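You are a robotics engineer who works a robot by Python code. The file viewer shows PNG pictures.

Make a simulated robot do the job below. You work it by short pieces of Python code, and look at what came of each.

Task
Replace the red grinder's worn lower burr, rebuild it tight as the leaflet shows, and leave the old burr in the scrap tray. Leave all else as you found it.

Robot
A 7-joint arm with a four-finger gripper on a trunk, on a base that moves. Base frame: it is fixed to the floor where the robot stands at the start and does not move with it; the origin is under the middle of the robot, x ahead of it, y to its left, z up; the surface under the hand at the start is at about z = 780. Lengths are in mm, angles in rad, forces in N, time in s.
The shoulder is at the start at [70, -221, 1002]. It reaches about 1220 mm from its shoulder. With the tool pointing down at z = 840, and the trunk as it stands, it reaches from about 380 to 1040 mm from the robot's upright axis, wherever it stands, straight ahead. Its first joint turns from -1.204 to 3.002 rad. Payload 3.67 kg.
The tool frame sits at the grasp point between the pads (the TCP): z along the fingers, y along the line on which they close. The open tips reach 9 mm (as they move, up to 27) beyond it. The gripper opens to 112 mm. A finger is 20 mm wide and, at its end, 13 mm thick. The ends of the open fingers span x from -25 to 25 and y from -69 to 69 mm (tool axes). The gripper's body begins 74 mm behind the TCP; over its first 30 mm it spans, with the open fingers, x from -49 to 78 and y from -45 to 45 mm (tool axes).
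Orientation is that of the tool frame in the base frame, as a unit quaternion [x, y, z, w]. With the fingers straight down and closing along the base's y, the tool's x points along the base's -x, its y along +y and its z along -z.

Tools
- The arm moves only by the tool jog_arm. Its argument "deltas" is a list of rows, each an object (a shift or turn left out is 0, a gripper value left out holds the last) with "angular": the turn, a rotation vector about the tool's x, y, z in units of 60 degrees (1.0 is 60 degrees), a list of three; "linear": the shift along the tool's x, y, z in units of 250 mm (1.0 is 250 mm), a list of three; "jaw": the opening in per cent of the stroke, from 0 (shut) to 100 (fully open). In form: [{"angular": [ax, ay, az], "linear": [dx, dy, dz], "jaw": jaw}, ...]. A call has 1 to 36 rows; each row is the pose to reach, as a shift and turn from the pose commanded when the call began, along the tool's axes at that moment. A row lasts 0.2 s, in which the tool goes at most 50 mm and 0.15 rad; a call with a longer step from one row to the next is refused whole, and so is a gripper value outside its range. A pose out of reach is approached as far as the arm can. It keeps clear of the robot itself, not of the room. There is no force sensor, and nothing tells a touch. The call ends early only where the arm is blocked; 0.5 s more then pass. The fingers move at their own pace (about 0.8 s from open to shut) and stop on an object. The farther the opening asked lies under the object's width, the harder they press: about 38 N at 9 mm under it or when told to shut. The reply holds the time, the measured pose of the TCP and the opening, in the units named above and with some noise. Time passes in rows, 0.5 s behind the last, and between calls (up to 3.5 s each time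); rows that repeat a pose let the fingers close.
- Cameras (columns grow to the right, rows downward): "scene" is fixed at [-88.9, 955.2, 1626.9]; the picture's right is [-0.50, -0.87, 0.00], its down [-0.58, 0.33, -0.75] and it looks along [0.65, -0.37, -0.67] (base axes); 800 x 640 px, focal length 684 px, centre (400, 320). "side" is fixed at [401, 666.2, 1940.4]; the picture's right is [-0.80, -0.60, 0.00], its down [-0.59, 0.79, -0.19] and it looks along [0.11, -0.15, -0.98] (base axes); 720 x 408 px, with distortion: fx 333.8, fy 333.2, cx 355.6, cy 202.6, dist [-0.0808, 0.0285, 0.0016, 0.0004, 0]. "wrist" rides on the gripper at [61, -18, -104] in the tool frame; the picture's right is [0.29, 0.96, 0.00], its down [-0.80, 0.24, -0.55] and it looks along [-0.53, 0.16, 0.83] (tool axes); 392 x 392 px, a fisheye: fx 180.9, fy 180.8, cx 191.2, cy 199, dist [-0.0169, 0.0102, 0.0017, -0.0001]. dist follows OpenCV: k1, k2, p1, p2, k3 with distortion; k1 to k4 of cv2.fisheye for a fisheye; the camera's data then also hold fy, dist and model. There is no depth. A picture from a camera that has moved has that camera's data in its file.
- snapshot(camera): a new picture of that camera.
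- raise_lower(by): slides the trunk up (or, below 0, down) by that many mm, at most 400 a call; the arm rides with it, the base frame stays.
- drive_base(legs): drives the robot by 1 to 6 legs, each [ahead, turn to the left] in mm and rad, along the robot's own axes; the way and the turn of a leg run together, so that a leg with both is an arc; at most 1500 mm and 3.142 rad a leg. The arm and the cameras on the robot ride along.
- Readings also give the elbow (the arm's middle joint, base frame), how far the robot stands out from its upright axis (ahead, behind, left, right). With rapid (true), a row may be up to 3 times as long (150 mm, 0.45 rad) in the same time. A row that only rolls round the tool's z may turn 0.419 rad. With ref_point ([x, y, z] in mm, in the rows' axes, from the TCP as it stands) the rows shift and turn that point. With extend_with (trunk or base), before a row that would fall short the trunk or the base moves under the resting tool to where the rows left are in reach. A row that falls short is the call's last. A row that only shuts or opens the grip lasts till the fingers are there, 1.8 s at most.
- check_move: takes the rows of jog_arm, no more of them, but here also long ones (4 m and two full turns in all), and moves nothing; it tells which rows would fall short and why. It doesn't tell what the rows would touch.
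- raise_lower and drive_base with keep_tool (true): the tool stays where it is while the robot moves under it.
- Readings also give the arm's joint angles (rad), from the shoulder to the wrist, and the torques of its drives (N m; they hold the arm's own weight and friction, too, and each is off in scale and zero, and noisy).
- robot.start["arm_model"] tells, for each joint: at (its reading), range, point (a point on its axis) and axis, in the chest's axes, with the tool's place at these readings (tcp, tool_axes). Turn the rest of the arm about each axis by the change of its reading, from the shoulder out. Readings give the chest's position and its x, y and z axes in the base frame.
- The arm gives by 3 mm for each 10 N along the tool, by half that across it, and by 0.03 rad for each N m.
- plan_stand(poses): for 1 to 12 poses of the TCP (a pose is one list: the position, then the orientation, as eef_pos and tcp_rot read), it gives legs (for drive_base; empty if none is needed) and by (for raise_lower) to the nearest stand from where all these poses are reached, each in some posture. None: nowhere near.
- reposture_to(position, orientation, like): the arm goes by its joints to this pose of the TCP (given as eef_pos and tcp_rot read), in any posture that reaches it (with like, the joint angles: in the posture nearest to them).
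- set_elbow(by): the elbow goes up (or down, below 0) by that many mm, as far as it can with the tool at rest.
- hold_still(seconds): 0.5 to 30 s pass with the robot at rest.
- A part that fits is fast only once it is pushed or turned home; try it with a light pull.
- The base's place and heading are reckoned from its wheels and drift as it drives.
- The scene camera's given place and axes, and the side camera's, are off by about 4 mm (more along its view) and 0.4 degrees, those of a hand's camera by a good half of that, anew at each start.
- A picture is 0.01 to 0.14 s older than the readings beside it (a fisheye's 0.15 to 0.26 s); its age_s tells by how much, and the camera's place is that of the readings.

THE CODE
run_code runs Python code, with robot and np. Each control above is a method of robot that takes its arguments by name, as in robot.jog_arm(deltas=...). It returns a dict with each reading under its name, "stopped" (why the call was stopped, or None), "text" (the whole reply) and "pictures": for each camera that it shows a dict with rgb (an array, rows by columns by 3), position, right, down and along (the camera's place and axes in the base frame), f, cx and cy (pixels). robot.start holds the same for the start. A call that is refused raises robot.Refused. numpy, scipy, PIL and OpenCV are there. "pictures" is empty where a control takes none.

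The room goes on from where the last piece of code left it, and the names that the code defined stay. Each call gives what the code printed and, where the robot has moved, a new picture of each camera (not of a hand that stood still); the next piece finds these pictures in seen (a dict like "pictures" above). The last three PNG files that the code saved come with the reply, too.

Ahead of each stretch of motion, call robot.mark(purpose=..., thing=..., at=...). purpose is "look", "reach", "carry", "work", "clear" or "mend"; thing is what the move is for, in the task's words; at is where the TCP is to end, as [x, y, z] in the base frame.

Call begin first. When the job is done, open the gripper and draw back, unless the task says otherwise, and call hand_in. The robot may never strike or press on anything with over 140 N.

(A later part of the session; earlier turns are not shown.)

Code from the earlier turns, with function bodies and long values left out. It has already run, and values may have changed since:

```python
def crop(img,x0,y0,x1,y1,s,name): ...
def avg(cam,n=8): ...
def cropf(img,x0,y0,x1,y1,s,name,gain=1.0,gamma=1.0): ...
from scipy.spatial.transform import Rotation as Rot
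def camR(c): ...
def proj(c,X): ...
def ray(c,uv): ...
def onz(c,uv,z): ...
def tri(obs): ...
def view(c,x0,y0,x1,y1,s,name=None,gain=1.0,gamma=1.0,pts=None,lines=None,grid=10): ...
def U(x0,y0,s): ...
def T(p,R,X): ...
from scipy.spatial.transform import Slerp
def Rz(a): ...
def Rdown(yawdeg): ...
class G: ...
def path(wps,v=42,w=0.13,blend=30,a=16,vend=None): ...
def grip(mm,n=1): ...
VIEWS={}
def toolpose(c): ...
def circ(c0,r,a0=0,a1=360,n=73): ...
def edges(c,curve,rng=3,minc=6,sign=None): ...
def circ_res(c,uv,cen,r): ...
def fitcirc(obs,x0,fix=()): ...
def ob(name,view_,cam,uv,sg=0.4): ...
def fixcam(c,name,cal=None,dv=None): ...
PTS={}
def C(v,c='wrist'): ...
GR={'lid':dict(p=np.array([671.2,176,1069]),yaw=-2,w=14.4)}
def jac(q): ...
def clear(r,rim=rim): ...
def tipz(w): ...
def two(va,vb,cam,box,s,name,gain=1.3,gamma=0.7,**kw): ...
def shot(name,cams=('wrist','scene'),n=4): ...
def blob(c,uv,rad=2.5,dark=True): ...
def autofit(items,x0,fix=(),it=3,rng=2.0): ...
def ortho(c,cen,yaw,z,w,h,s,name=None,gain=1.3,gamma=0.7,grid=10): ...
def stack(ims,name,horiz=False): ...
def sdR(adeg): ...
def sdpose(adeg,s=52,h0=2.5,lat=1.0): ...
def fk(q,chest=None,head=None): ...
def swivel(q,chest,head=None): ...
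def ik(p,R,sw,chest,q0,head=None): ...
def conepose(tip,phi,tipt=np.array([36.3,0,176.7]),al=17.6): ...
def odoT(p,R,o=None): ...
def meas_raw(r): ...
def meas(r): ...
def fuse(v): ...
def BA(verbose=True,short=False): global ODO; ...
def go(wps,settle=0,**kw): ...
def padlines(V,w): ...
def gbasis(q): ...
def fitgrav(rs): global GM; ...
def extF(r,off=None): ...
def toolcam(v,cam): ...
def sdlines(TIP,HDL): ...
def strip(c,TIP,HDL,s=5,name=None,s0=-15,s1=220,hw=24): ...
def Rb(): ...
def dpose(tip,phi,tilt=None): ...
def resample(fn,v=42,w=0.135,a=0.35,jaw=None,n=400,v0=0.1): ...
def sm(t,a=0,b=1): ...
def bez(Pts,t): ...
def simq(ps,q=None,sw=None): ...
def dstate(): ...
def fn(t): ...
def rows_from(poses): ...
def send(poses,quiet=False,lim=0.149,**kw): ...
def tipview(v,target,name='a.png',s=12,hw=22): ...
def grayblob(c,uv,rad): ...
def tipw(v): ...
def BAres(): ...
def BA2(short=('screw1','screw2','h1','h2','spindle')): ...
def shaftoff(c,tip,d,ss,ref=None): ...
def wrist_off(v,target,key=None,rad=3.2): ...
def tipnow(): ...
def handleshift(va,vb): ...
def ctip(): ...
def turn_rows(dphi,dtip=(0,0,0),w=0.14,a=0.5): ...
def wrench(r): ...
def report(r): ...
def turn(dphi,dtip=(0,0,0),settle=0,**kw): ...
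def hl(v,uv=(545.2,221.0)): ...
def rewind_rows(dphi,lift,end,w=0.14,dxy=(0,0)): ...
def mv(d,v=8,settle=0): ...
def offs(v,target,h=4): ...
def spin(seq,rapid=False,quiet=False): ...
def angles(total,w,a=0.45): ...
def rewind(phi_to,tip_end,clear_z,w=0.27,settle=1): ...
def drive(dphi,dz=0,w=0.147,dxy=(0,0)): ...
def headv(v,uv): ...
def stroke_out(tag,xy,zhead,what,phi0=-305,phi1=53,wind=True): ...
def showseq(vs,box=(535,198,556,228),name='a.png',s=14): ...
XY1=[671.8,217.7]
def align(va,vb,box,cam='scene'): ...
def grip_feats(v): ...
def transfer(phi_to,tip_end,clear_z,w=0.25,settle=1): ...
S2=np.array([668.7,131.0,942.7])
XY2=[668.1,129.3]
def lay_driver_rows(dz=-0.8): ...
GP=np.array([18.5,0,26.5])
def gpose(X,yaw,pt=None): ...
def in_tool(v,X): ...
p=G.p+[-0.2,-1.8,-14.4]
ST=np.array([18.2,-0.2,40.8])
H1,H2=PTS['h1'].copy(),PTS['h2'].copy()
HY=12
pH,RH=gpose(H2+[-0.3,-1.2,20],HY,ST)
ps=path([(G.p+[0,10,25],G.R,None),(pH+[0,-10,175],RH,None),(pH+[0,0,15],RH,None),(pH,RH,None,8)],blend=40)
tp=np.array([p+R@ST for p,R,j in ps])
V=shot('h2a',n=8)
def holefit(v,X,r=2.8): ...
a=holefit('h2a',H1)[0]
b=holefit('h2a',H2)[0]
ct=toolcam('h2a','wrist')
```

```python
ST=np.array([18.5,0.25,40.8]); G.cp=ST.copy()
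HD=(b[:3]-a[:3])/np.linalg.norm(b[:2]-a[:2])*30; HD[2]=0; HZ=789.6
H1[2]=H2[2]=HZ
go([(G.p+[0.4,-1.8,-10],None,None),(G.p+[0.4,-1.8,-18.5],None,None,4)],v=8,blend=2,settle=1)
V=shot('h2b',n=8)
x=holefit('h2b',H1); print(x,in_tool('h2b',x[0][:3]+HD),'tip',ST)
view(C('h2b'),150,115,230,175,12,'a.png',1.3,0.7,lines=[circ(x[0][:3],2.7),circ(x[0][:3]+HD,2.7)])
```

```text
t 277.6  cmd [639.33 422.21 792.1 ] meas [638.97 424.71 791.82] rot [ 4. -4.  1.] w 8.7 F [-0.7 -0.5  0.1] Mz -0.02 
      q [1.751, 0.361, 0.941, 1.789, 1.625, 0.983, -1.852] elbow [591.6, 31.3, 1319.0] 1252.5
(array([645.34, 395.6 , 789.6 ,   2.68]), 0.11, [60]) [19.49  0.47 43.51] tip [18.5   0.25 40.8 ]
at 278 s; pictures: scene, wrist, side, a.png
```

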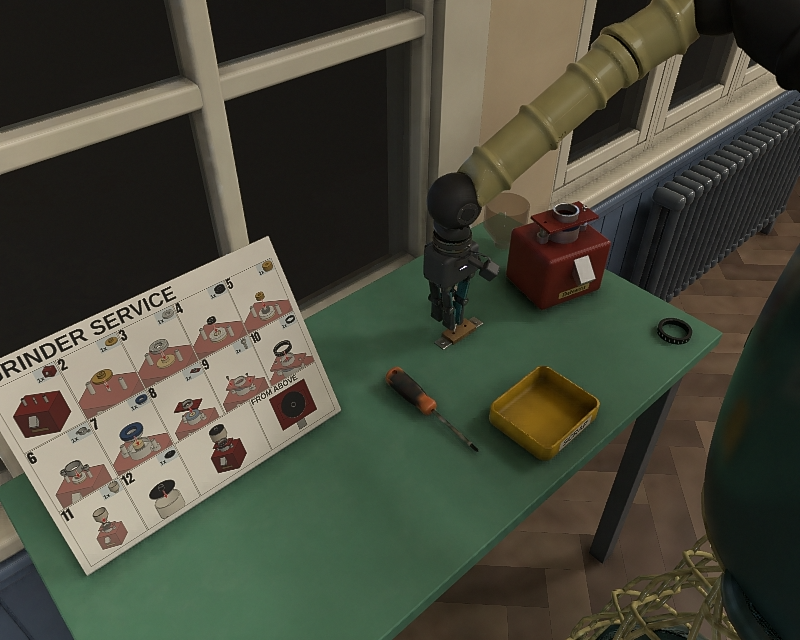

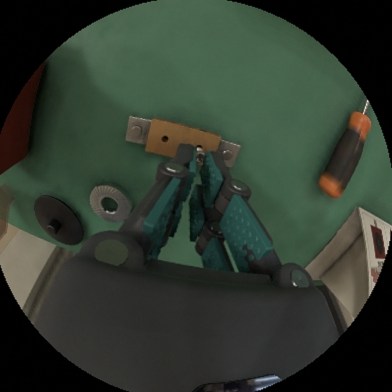

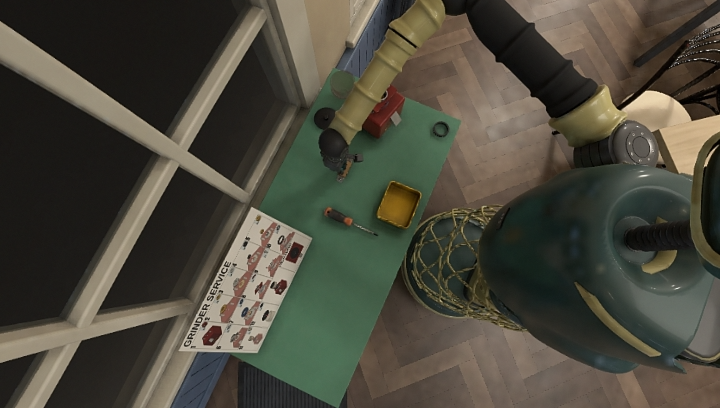

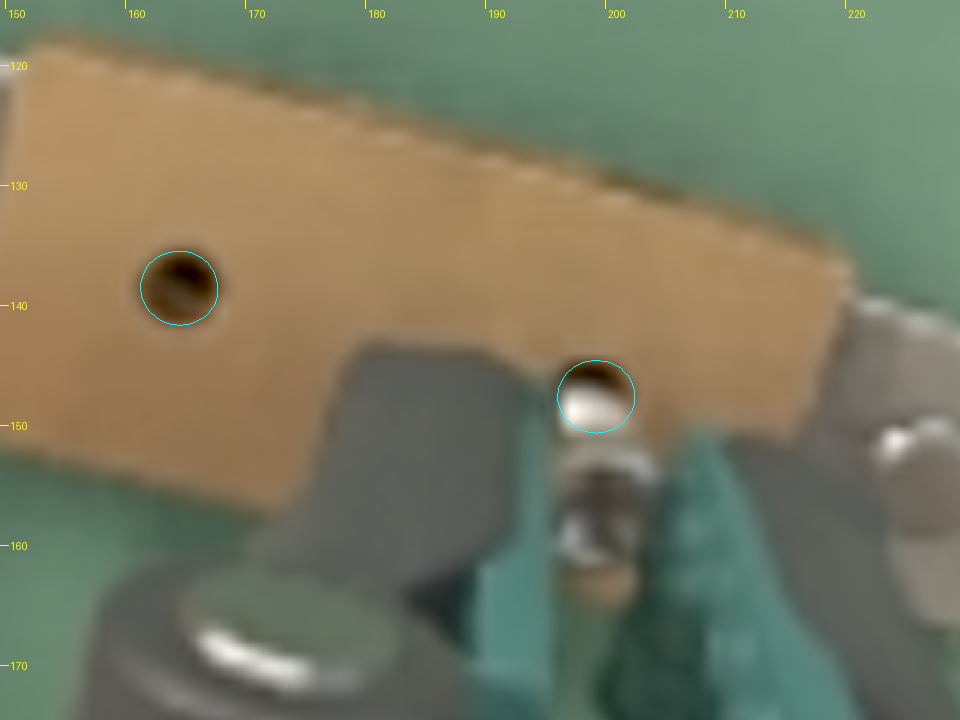

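```python
d=G.R@np.array([0.85,0.1,0])
go([(G.p+d+[0,0,-0.8],None,None,2),(G.p+d+[0,0,-6.5],None,None,2.5)],blend=0.3)
V=shot('h2c',n=6)
x=holefit('h2c',H1); print(x,in_tool('h2c',x[0][:3]+HD),'tip',ST)
stack([view(C(v),180,130,220,175,12,None,1.3,0.7) for v in('h2b','h2c')],'a.png',True)
view(C('h2c','scene'),430,305,480,350,16,'b.png',1.4,0.7)
```

```text
t 278.4  cmd [638.48 422.13 785.6 ] meas [638.07 424.81 787.12] rot [ 4. -4.  1.] w 8.7 F [ 0.2 -0.6  6.9] Mz -0.0 
      q [1.745, 0.36, 0.937, 1.789, 1.62, 0.979, -1.85] elbow [592.2, 33.0, 1315.8] 1252.6
(array([645.19, 395.75, 789.6 ,   2.76]), 0.11, [60]) [18.16  0.41 38.56] tip [18.5   0.25 40.8 ]
at 278 s; pictures: scene, wrist, side, a.png, b.png
```

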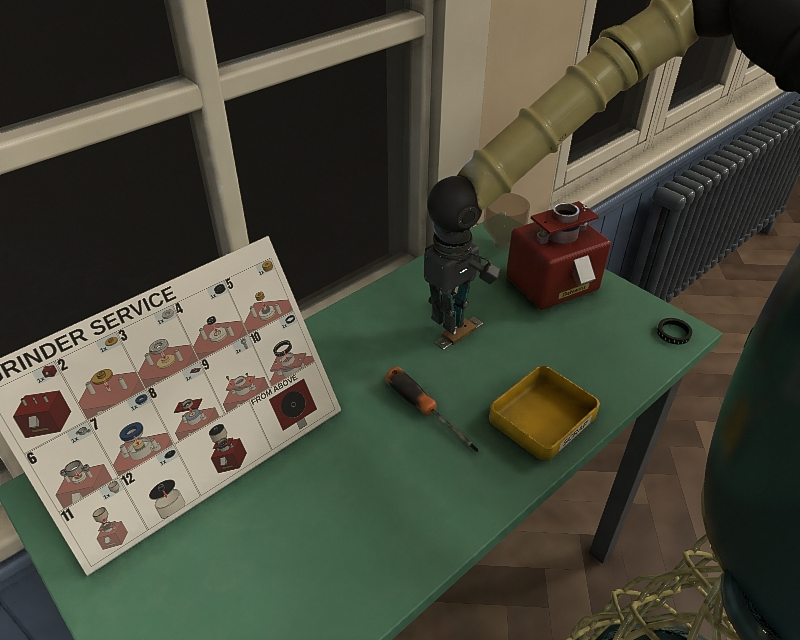

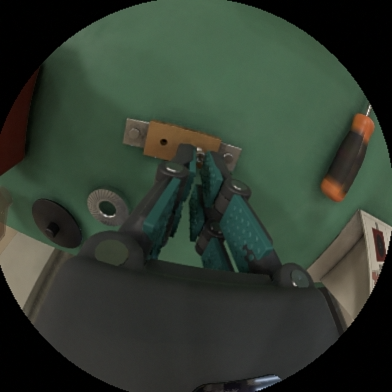

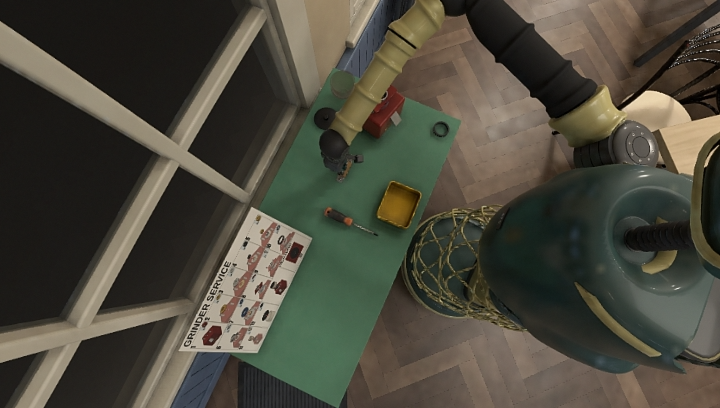

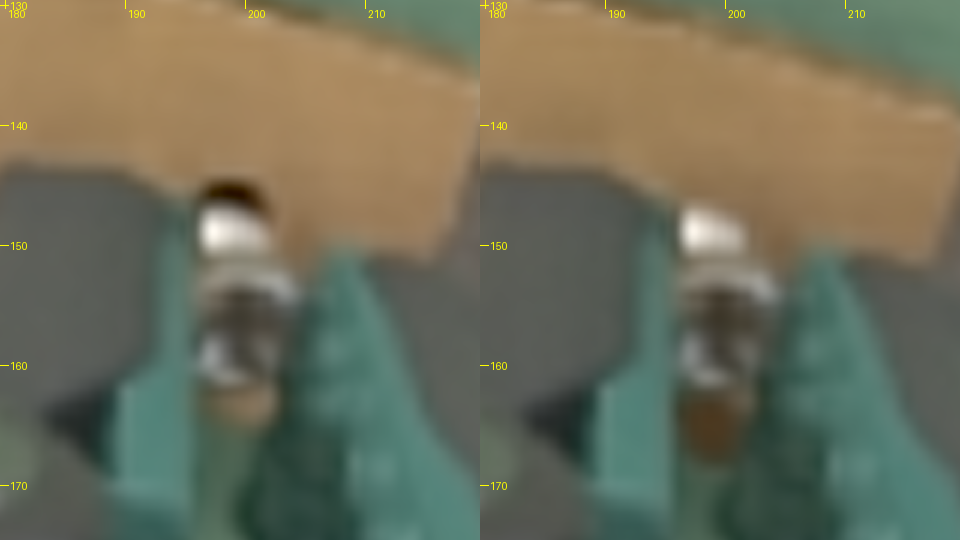

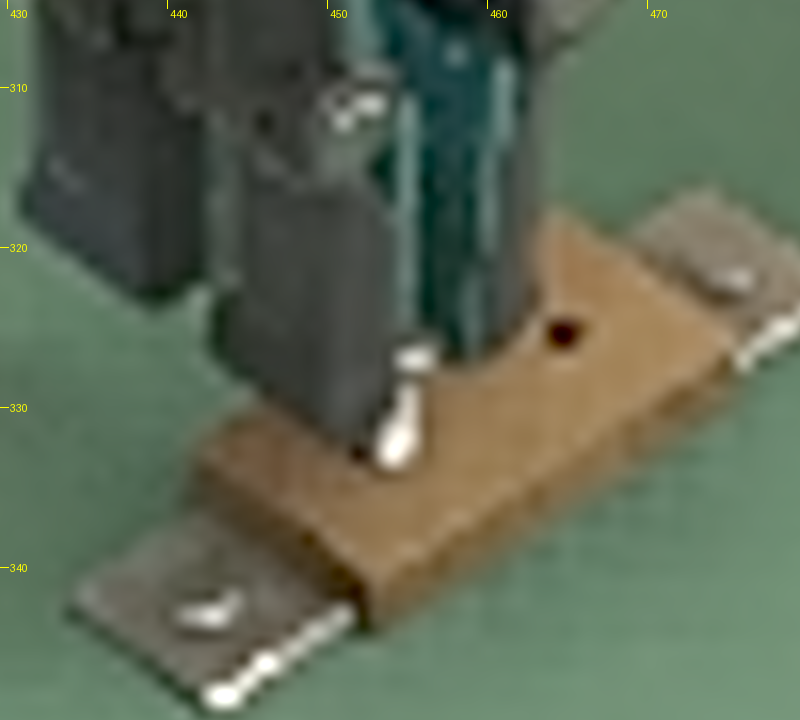

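```python
d=G.R@np.array([-1.3,0.5,0])
robot.mark(purpose='mend',thing='left screw into the holder',at=(G.p+d).tolist())
go([(G.p+[0,0,3.5],None,None,3),(G.p+d+[0,0,3.5],None,None,1.5),(G.p+d+[0,0,-0.5],None,None,2)],blend=0.2)
V=shot('h2d',n=6)
x=holefit('h2d',H1); print(x,in_tool('h2d',x[0][:3]+HD))
stack([view(C(v),180,130,220,175,12,None,1.3,0.7) for v in('h2c','h2d')],'a.png',True)
stack([view(C(v,'scene'),440,315,470,345,18,None,1.4,0.7) for v in('h2c','h2d')],'b.png',True)
```

```text
t 279.7  cmd [639.65 422.89 785.1 ] meas [640.27 424.87 784.52] rot [ 4. -4.  3.] w 8.7 F [-0.4 -0.3 -0.2] Mz 0.02 
      q [1.742, 0.356, 0.935, 1.784, 1.618, 0.977, -1.85] elbow [595.0, 32.3, 1313.0] 1252.5
(array([645.09, 395.76, 789.6 ,   2.79]), 0.06, [60]) [19.99 -0.05 35.83]
at 280 s; pictures: scene, wrist, side, a.png, b.png
```

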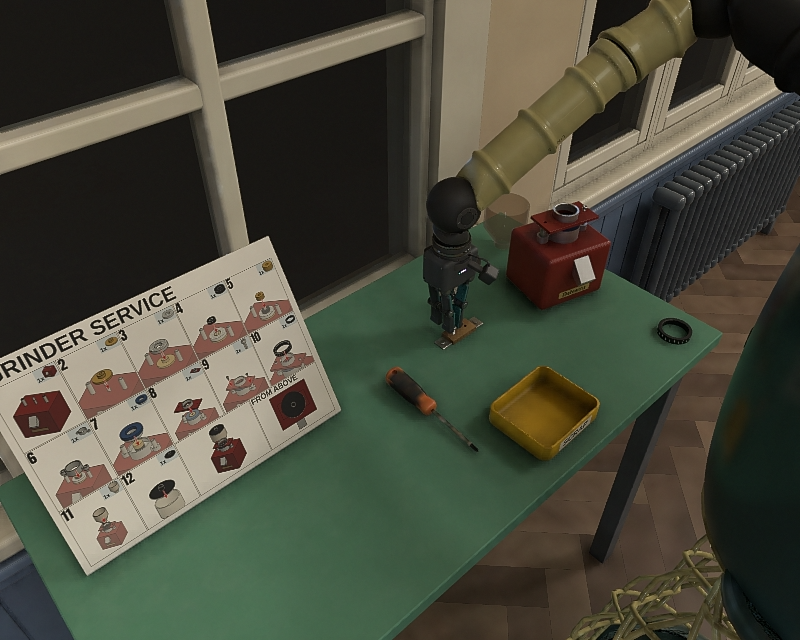

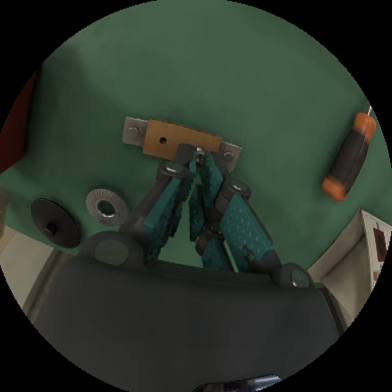

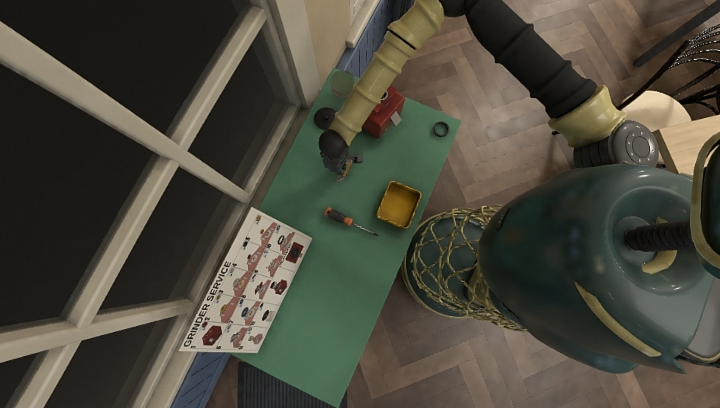

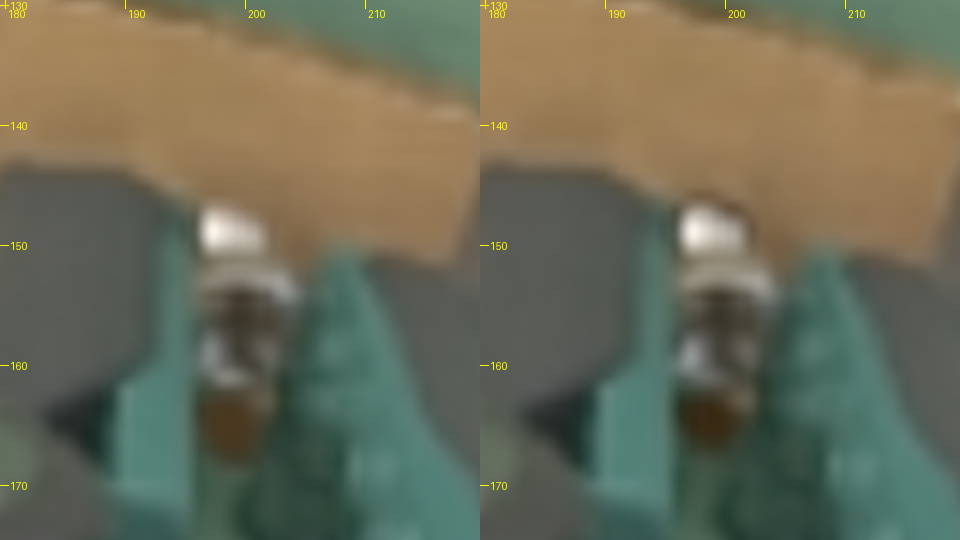

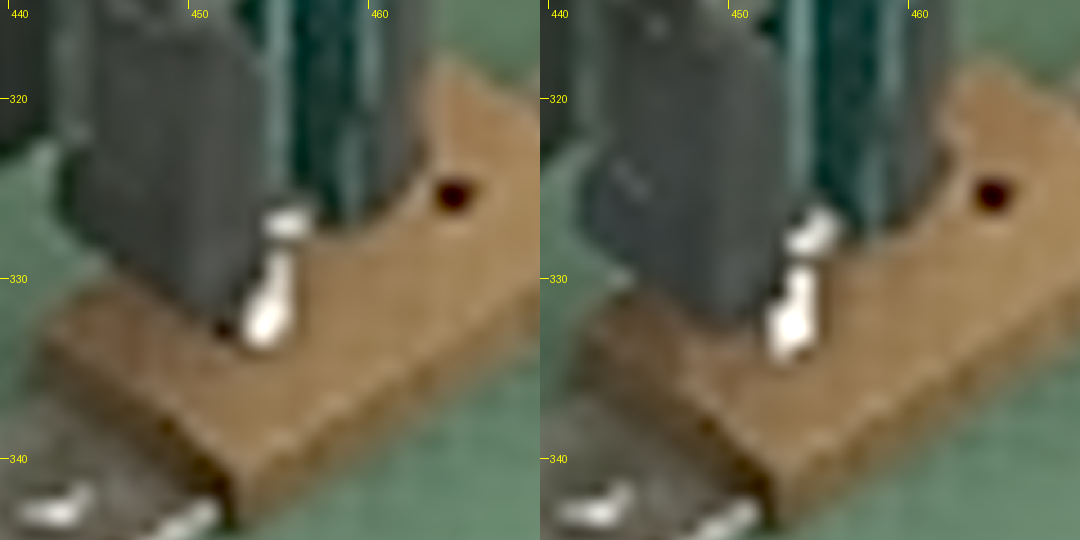

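```python
ST=np.array([19.6,0,38.5]); G.cp=ST.copy()
robot.mark(purpose='carry',thing='left screw into the holder',at=(G.p+[0,0,-6]).tolist())
mv([0,0,-6],v=3)
V=shot('h2e',n=4)
```

```text
t 280.6  cmd [638.62 422.41 781.4 ] meas [640.04 424.29 781.51] rot [ 4. -4.  3.] w 8.7 F [-0.8 -0.5 -0.6] Mz 0.01 
      q [1.735, 0.354, 0.932, 1.777, 1.613, 0.972, -1.85] elbow [591.9, 36.8, 1312.4] 1252.5
at 281 s; pictures: scene, wrist, side
```

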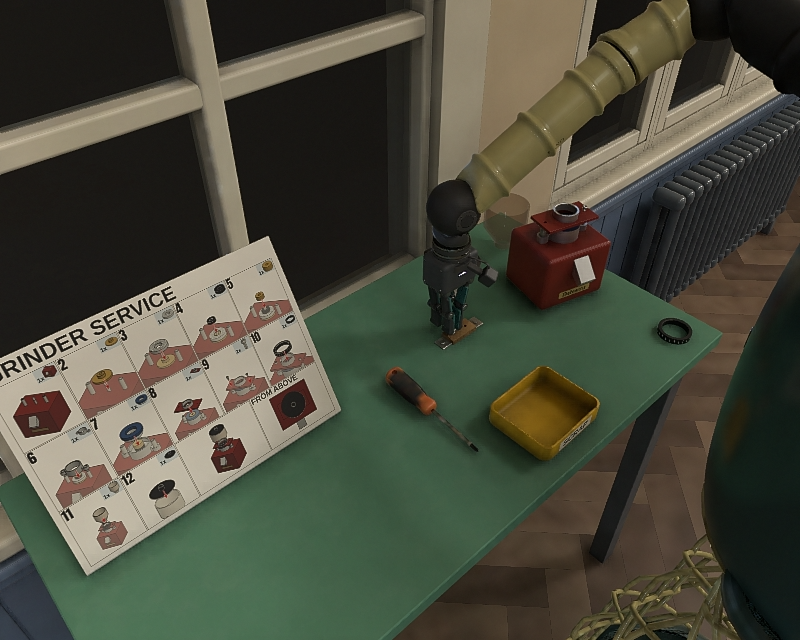

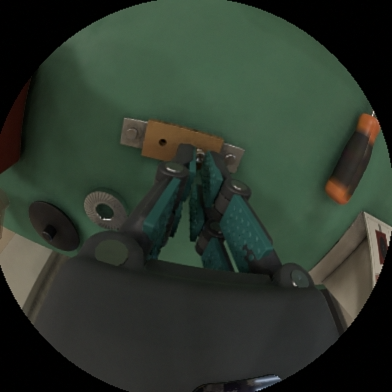

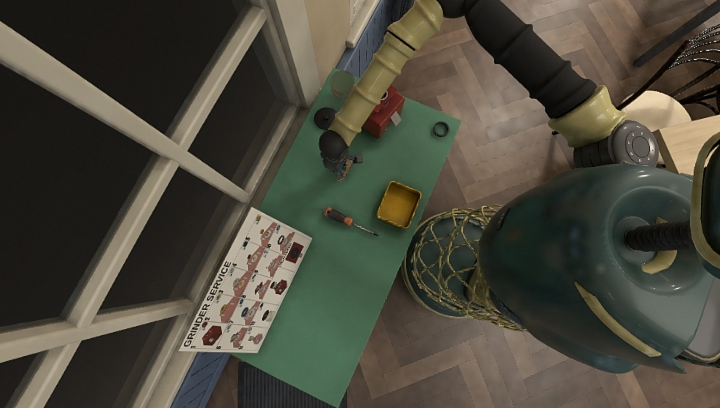

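```python
GR['s1']['park']=G.p.copy(); GR['s1']['parkR']=G.R.copy()
off=np.array([0.7,1.6,0]); G.p=G.p+off
for k in('s1','sd'): GR[k]['p']=GR[k]['p']+off*(k=='s1'); GR[k]['park']=GR[k]['park']+off
XY1=list(np.array(XY1)+off[:2]); XY2=list(np.array(XY2)+off[:2])
robot.mark(purpose='clear',thing='left screw',at=(G.p+[0,0,30]).tolist())
grip(18)
V=shot('h2f',n=6)
G.cp=GP.copy()
pH,RH=gpose([S2[0],S2[1],957],-55)
Rm=Slerp([0,1],Rot.from_matrix([G.R,RH]))
ps=path([(G.p+[0,0,25],G.R,18,14),(G.p+[0,-30,195],Rm(0.3).as_matrix(),20),(pH+[0,0,35],RH,20),(pH,RH,20,10)],blend=40)
print(np.array([p for p,R,j in ps]))
robot.mark(purpose='reach',thing='right screw',at=pH.tolist())
send(ps+[ps[-1]])
V=shot('p2a',n=8)
c=C('p2a'); g=proj(c,S2+[0,0,2.3])[0]; b_=grayblob(c,g,6)[0]
x=autofit([(c,0,360)],[*onz(c,b_,945)[0],4.6],fix=(2,),rng=1.5); print(x,in_tool('p2a',x[0][:3]),'gp',T(V['pt'],V['Rt'],GP))
xn=autofit([(c,0,360)],[670.9,174.7,953,23.2],fix=(3,),rng=1.5); print('neck',xn,in_tool('p2a',xn[0][:3]))
view(C('p2a'),150,80,270,200,8,'a.png',1.3,0.7,lines=[circ(x[0][:3],x[0][3]),circ(xn[0][:3],23.2)])
view(C('p2a','scene'),430,305,490,355,14,'b.png',1.4,0.7)
```

```text
t 281.2  cmd [639.32 424.01 781.4 ] meas [639.34 424.69 782.01] rot [ 4. -4.  3.] w 18.0 F [ 0.2 -0.1  0.3] Mz -0.05 
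      q [1.735, 0.354, 0.932, 1.778, 1.613, 0.97, -1.85] elbow [591.9, 36.8, 1312.4] 1252.5
[[ 658.49  428.09  830.04]
 [ 658.49  427.62  843.92]
 [ 658.49  424.63  864.52]
 [ 658.49  418.3   900.38]
 [ 658.49  411.04  941.53]
 [ 658.52  403.5   982.36]
 [ 659.6   384.12 1009.2 ]
 [ 662.23  347.38 1015.54]
 [ 665.31  305.71 1016.08]
 [ 668.38  264.04 1016.61]
 [ 671.45  222.38 1017.14]
 [ 674.53  180.71 1017.67]
 [ 677.34  142.63 1018.16]
 [ 678.84  122.23 1015.69]
 [ 679.2   117.37 1009.79]
 [ 679.31  115.85 1001.38]
 [ 679.31  115.85  991.43]
 [ 679.31  115.85  983.5 ]]
t 285.8  cmd [668.7 131.  957. ] meas [670.05 132.27 957.57] rot [ 4. -0. -0.] w 19.4 F [ 0.3  0.  -1. ] Mz 0.03 
      q [2.121, 0.946, 0.773, 2.009, 1.731, 1.14, -1.14] elbow [425.9, -242.7, 1400.2] 1251.0
(array([668.7 , 130.56, 945.  ,   4.41]), 0.38, [60]) [17.48 -1.29 38.53] gp [669.17 132.08 957.04]
neck (array([670.53, 175.57, 954.05,  23.2 ]), 0.21, [60]) [53.31 26.07 29.66]
at 286 s; pictures: scene, wrist, side, a.png, b.png
```

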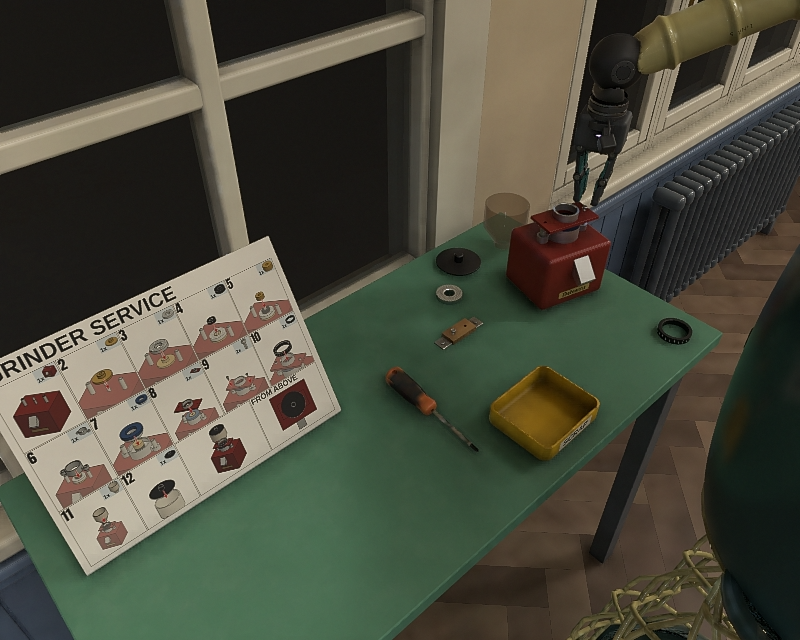

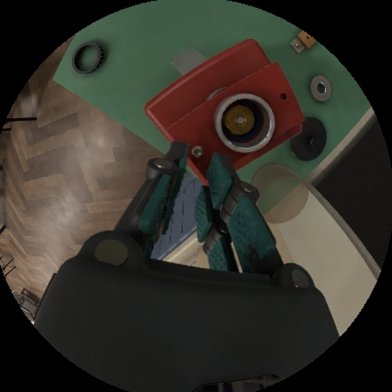

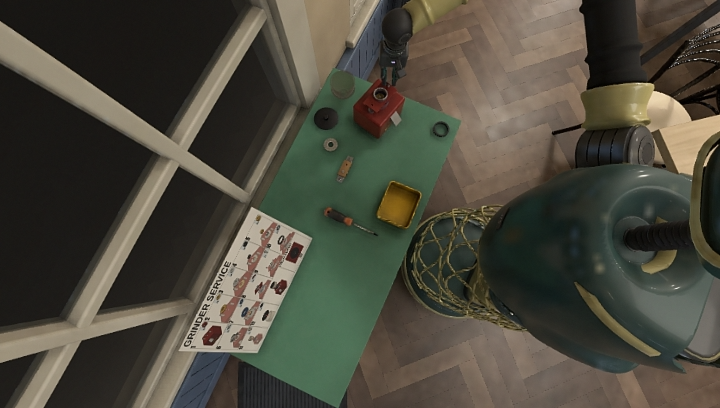

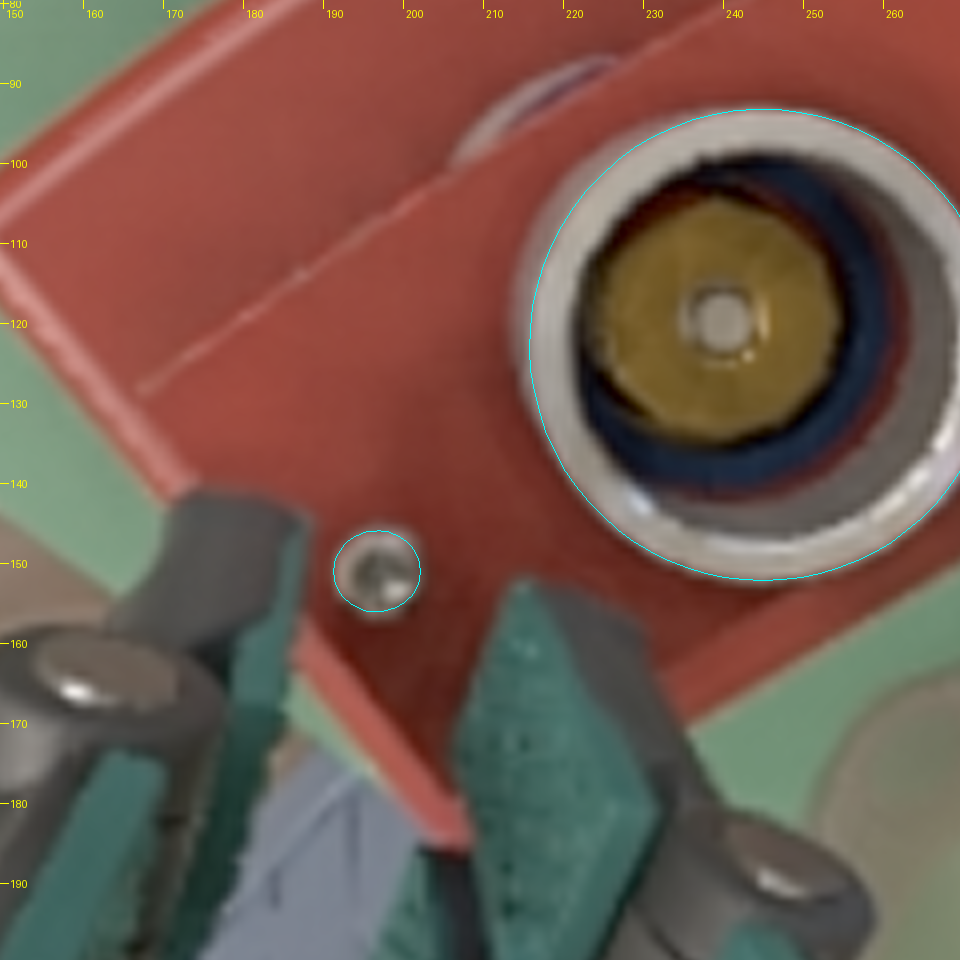

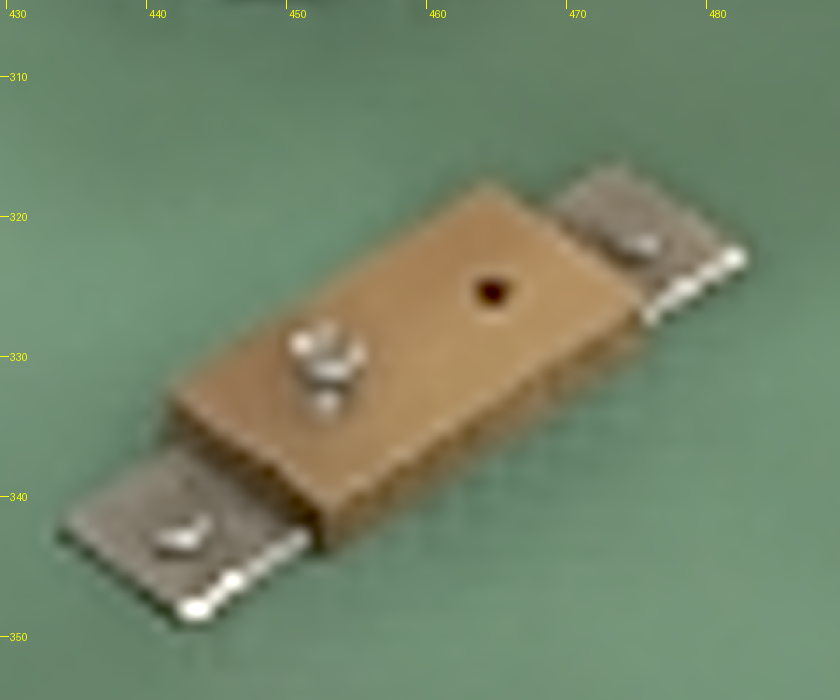

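```python
p=G.p+[-0.5,-1.5,-14.6]
robot.mark(purpose='reach',thing='right screw',at=p.tolist())
go([(p+[0,0,7],None,16),(p,None,16,5)],v=10,blend=2)
V=shot('p2b',n=4)
grip(3)
V=shot('p2c',n=4)
GR['s2']=dict(p=G.p.copy(),R=G.R.copy())
robot.mark(purpose='carry',thing='right screw',at=(G.p+[0,0,4]).tolist())
mv([0,0,4],v=3)
V=shot('p2d',n=4)
stack([view(C(v),175,130,225,185,8,None,1.3,0.7) for v in('p2b','p2c','p2d')],'a.png',True)
stack([view(C(v,'scene'),570,190,600,220,13,None,1.4,0.7) for v in('p2b','p2c','p2d')],'b.png',True)
```

```text
t 286.8  cmd [668.2 129.5 942.4] meas [668.21 129.09 941.4 ] rot [ 5.  2. -0.] w 16.2 F [-0.5 -0.5 -0.6] Mz -0.03 
      q [2.103, 0.944, 0.764, 2.007, 1.714, 1.119, -1.136] elbow [426.9, -245.1, 1393.4] 1251.0
t 287.4  cmd [668.2 129.5 942.4] meas [668.88 130.81 942.58] rot [ 6. -1. -0.] w 9.0 F [ 1.5  3.8 -1.1] Mz 0.08 
      q [2.103, 0.944, 0.764, 2.007, 1.714, 1.117, -1.136] elbow [426.9, -245.1, 1393.4] 1251.0
t 288.2  cmd [668.2 129.5 946.4] meas [668.31 128.89 946.1 ] rot [ 5.  2. -0.] w 9.0 F [ 0.1  0.4 -2.1] Mz 0.07 
      q [2.11, 0.948, 0.764, 2.009, 1.719, 1.124, -1.138] elbow [428.0, -244.7, 1393.5] 1251.0
at 288 s; pictures: scene, wrist, side, a.png, b.png
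```

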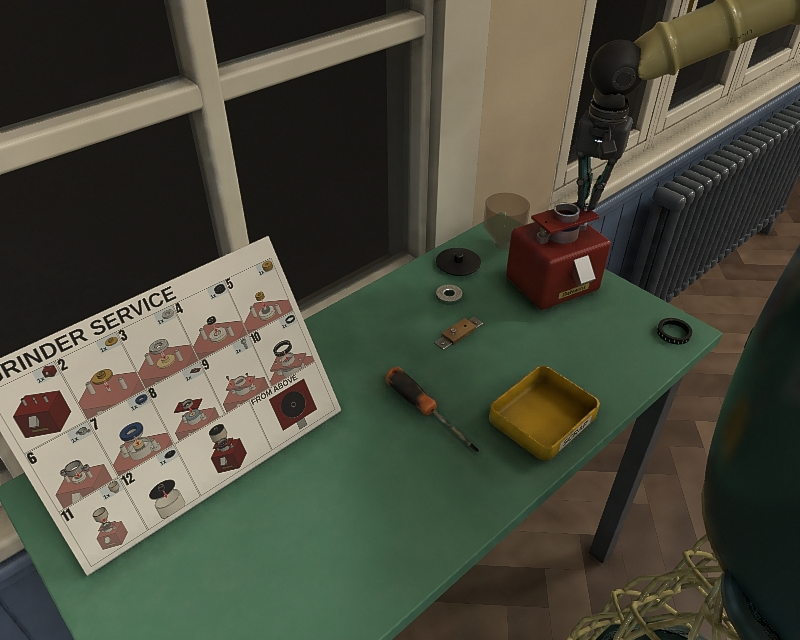

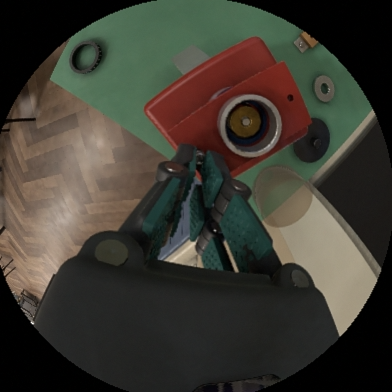

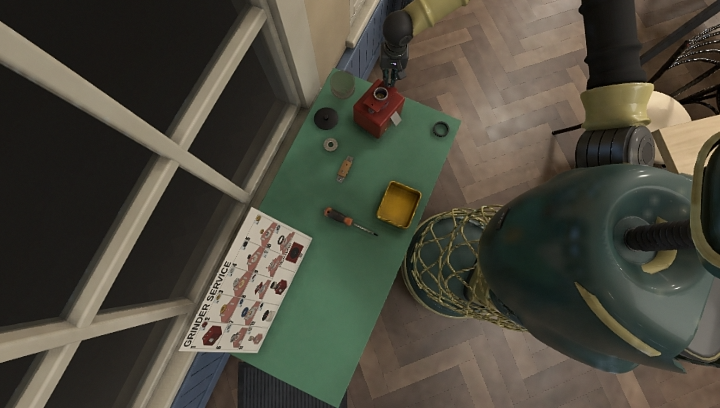

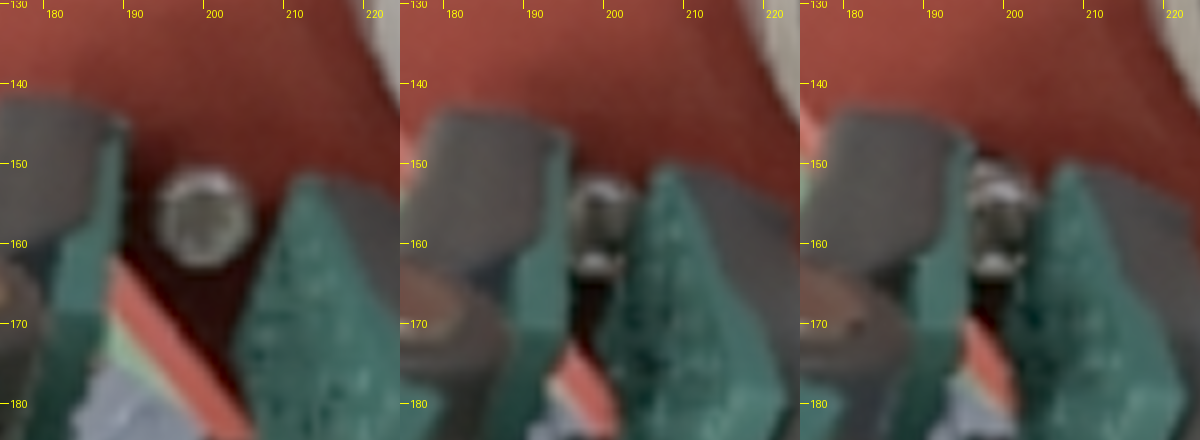

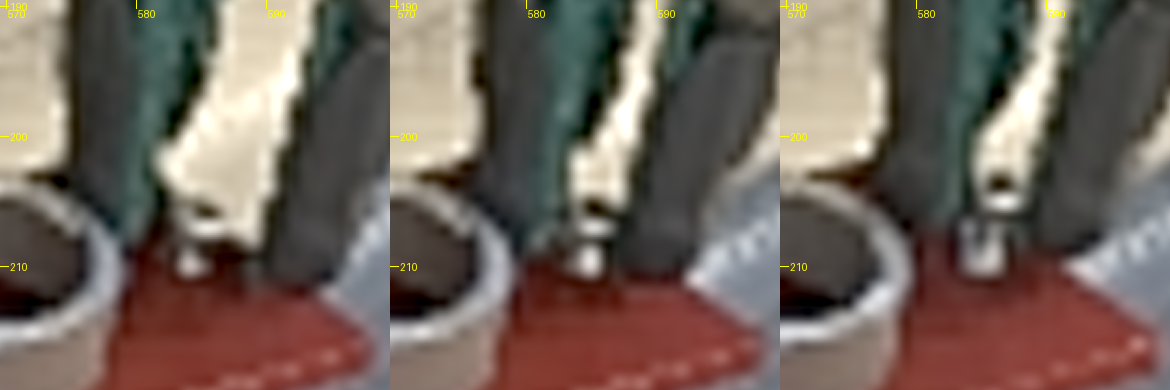

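```python
G.cp=ST.copy()
H1=np.array([645.6,395.6,HZ]); H2=H1+HD
pH,RH=gpose(H1+[0,-0.5,12],HY,ST)
Rm=Slerp([0,1],Rot.from_matrix([G.R,RH]))
ps=path([(G.p+[0,0,16],G.R,None,8),(G.p+[0,10,45],G.R,None),(pH+[0,-10,190],RH,None),(pH+[0,0,15],RH,None),(pH,RH,None,8)],blend=40)
tp=np.array([p+R@ST for p,R,j in ps]); print(tp[:10])
robot.mark(purpose='carry',thing='right screw to the screw holder',at=pH.tolist())
send(ps+[ps[-1]])
V=shot('h1a',n=8)
x=holefit('h1a',H1); print(x,in_tool('h1a',x[0][:3]))
stack([view(toolcam(v,'wrist'),188,138,212,166,22,None,1.2,0.8,lines=[circ(ST,2.5),circ([18.6,0,24],4.7)],grid=2) for v in('h2a','h1a')],'a.png',True)
view(C('h1a','scene'),440,295,485,340,16,'b.png',1.4,0.7,pts=[H1,T(V['pt'],V['Rt'],ST)])
```

```text
[[667.57 130.4  941.43]
 [667.57 130.88 949.19]
 [667.57 134.78 963.1 ]
 [666.47 148.87 979.7 ]
 [663.09 175.79 981.13]
 [659.9  202.81 982.46]
 [656.95 229.62 983.79]
 [654.27 256.28 985.12]
 [651.89 282.81 986.45]
 [649.81 309.24 987.78]]
t 292.6  cmd [645.6 395.1 801.6] meas [645.67 394.49 801.7 ] rot [0. 0. 5.] w 9.0 F [ 0.3 -0.3  0.6] Mz -0.03 
      q [1.765, 0.415, 0.935, 1.81, 1.628, 0.993, -1.895] elbow [582.6, 3.2, 1320.9] 1249.6
(array([647.03, 395.84, 789.6 ,   2.73]), 0.23, [60]) [19.57  0.39 50.5 ]
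at 293 s; pictures: scene, wrist, side, a.png, b.png
```

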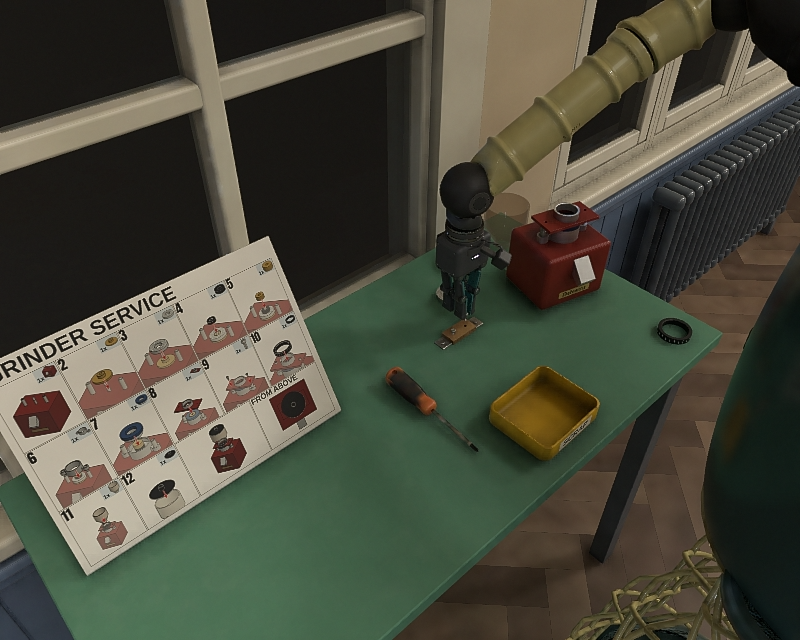

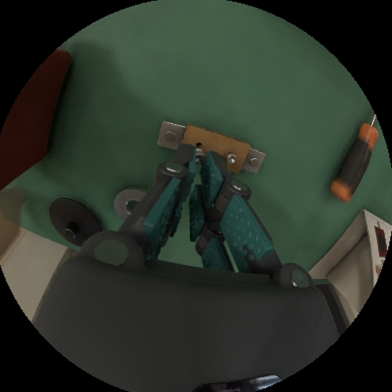

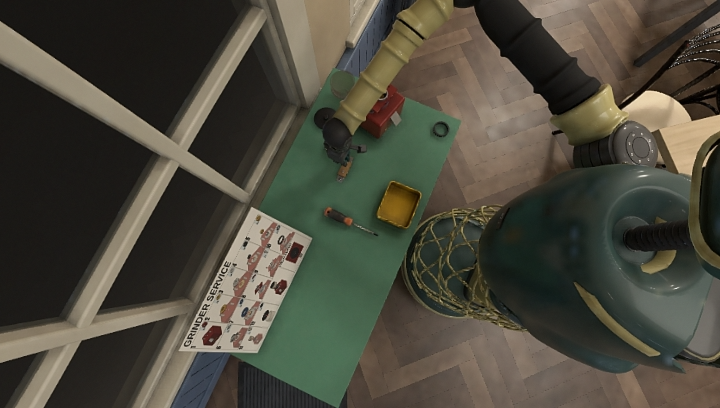

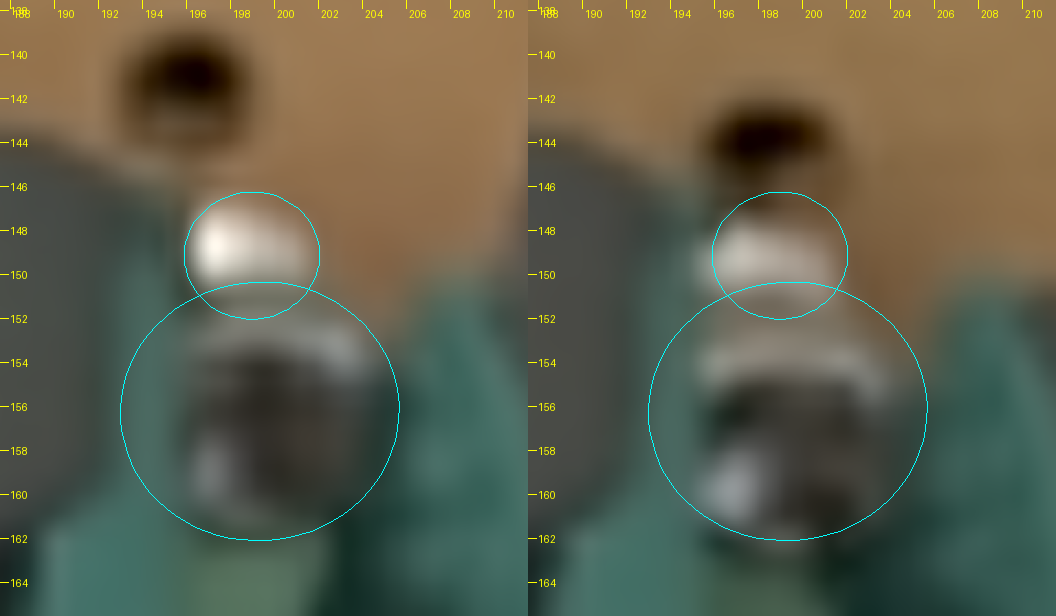

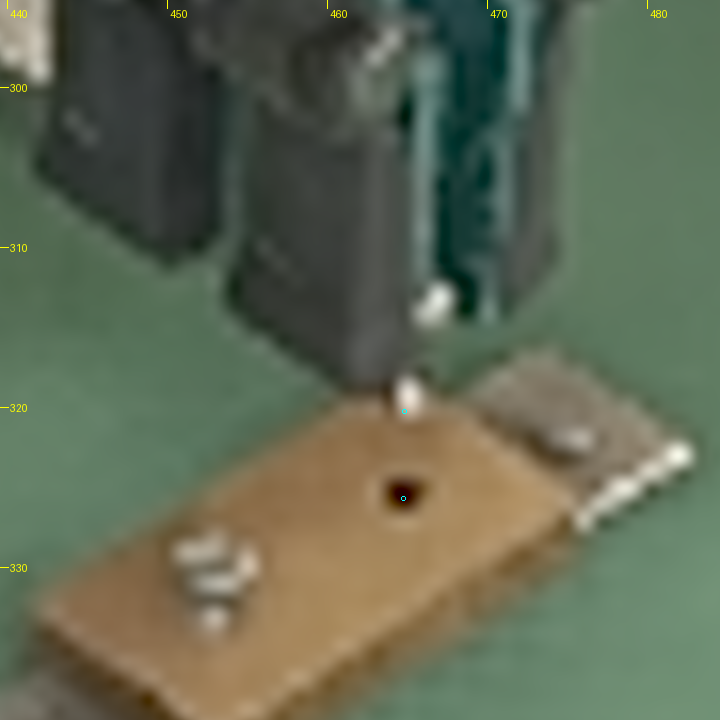

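```python
ST=np.array([18.7,-0.2,38.3]); G.cp=ST.copy()
d=G.R@np.array([0.8,0.5,0])
go([(G.p+d+[0,0,-8.2],None,None)],v=5,settle=1)
V=shot('h1b',n=8)
def holecap(v,X,r=2.72,ctr=180,half=75):
    """fit only the visible far rim of a hole (the side towards the camera)"""
    c=C(v); V=VIEWS[v]; xw=V['Rt'][:,0]; a0=np.degrees(np.arctan2(xw[1],xw[0]))
    x0=T(V['pt'],V['Rt'],ST); x0[2]=X[2]
    x=autofit([(c,a0-half+25,a0+half+20)],[*x0,r],fix=(2,3),rng=1.0,it=2); return x,in_tool(v,x[0][:3])
stack([view(toolcam(v,'wrist'),188,138,212,166,22,None,1.2,0.8,lines=[circ(s+[0,0,h],2.72)],grid=2) for v,s,h in(('h2b',np.array([19.5,0,38.5]),5),('h1b',ST,in_tool('h1b',H1)[2]-ST[2]))],'a.png',True)
print(in_tool('h1b',H1))
```

```text
t 293.5  cmd [645.64 395.41 793.6 ] meas [646.5  396.52 792.34] rot [-0.  2.  3.] w 9.0 F [-0.2 -0.1  0.4] Mz 0.04 
      q [1.754, 0.41, 0.93, 1.806, 1.62, 0.984, -1.888] elbow [589.0, 6.0, 1319.8] 1249.6
[20.04 -0.39 41.63]
at 294 s; pictures: scene, wrist, side, a.png
```

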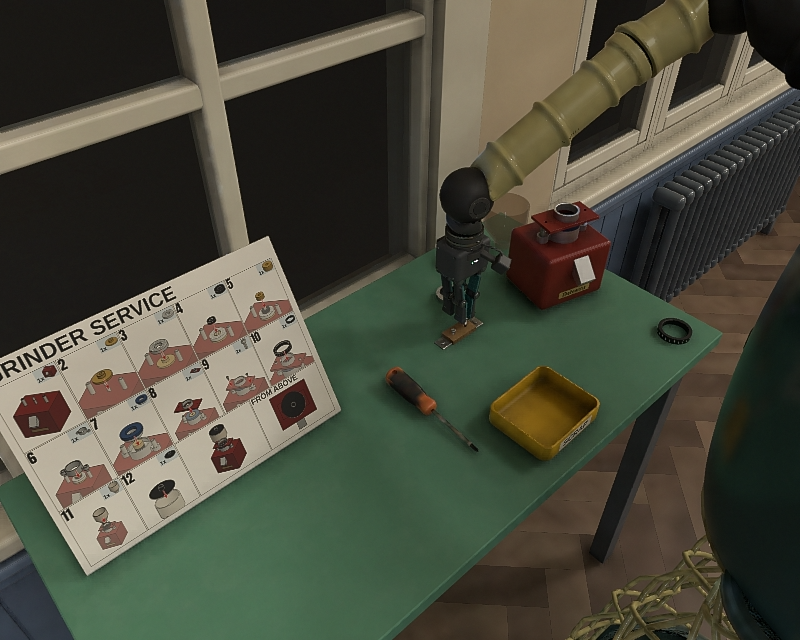

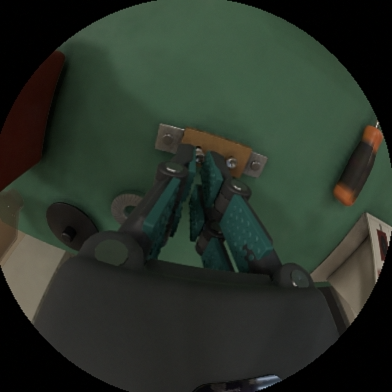

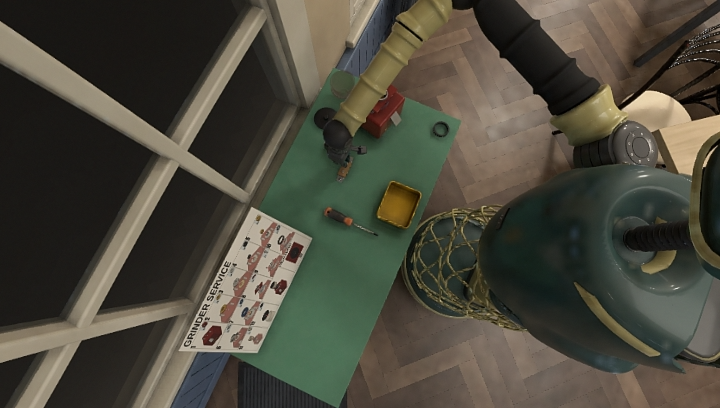

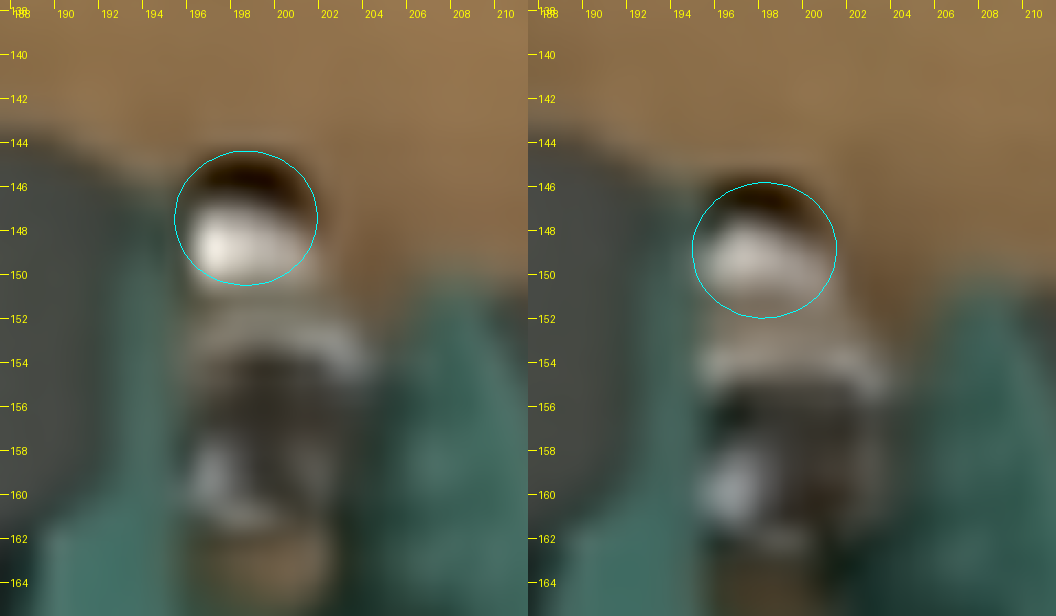

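```python
robot.mark(purpose='carry',thing='right screw into the holder',at=(G.p+[0,0,-12]).tolist())
mv(G.R@np.array([0.15,0,0])+[0,0,-6.3],v=3)
if wrench(G.last)[2]<3:
    mv([0,0,-5.5],v=4)
V=shot('h1c',n=4)
view(C('h1c','scene'),440,300,485,345,16,'b.png',1.4,0.7)
```

```text
t 294.4  cmd [645.49 395.38 787.3 ] meas [645.5  396.71 786.54] rot [-0.  2.  3.] w 9.0 F [0.2 0.3 0.2] Mz -0.02 
      q [1.747, 0.407, 0.927, 1.805, 1.611, 0.979, -1.883] elbow [585.9, 6.1, 1315.5] 1249.6
t 295.1  cmd [645.49 395.38 781.8 ] meas [646.21 395.91 781.34] rot [-0.  2.  3.] w 9.0 F [ 0.1 -0.2 -0.5] Mz -0.04 
      q [1.74, 0.403, 0.923, 1.798, 1.607, 0.974, -1.885] elbow [586.5, 8.0, 1313.6] 1249.6
at 295 s; pictures: scene, wrist, side, b.png
```

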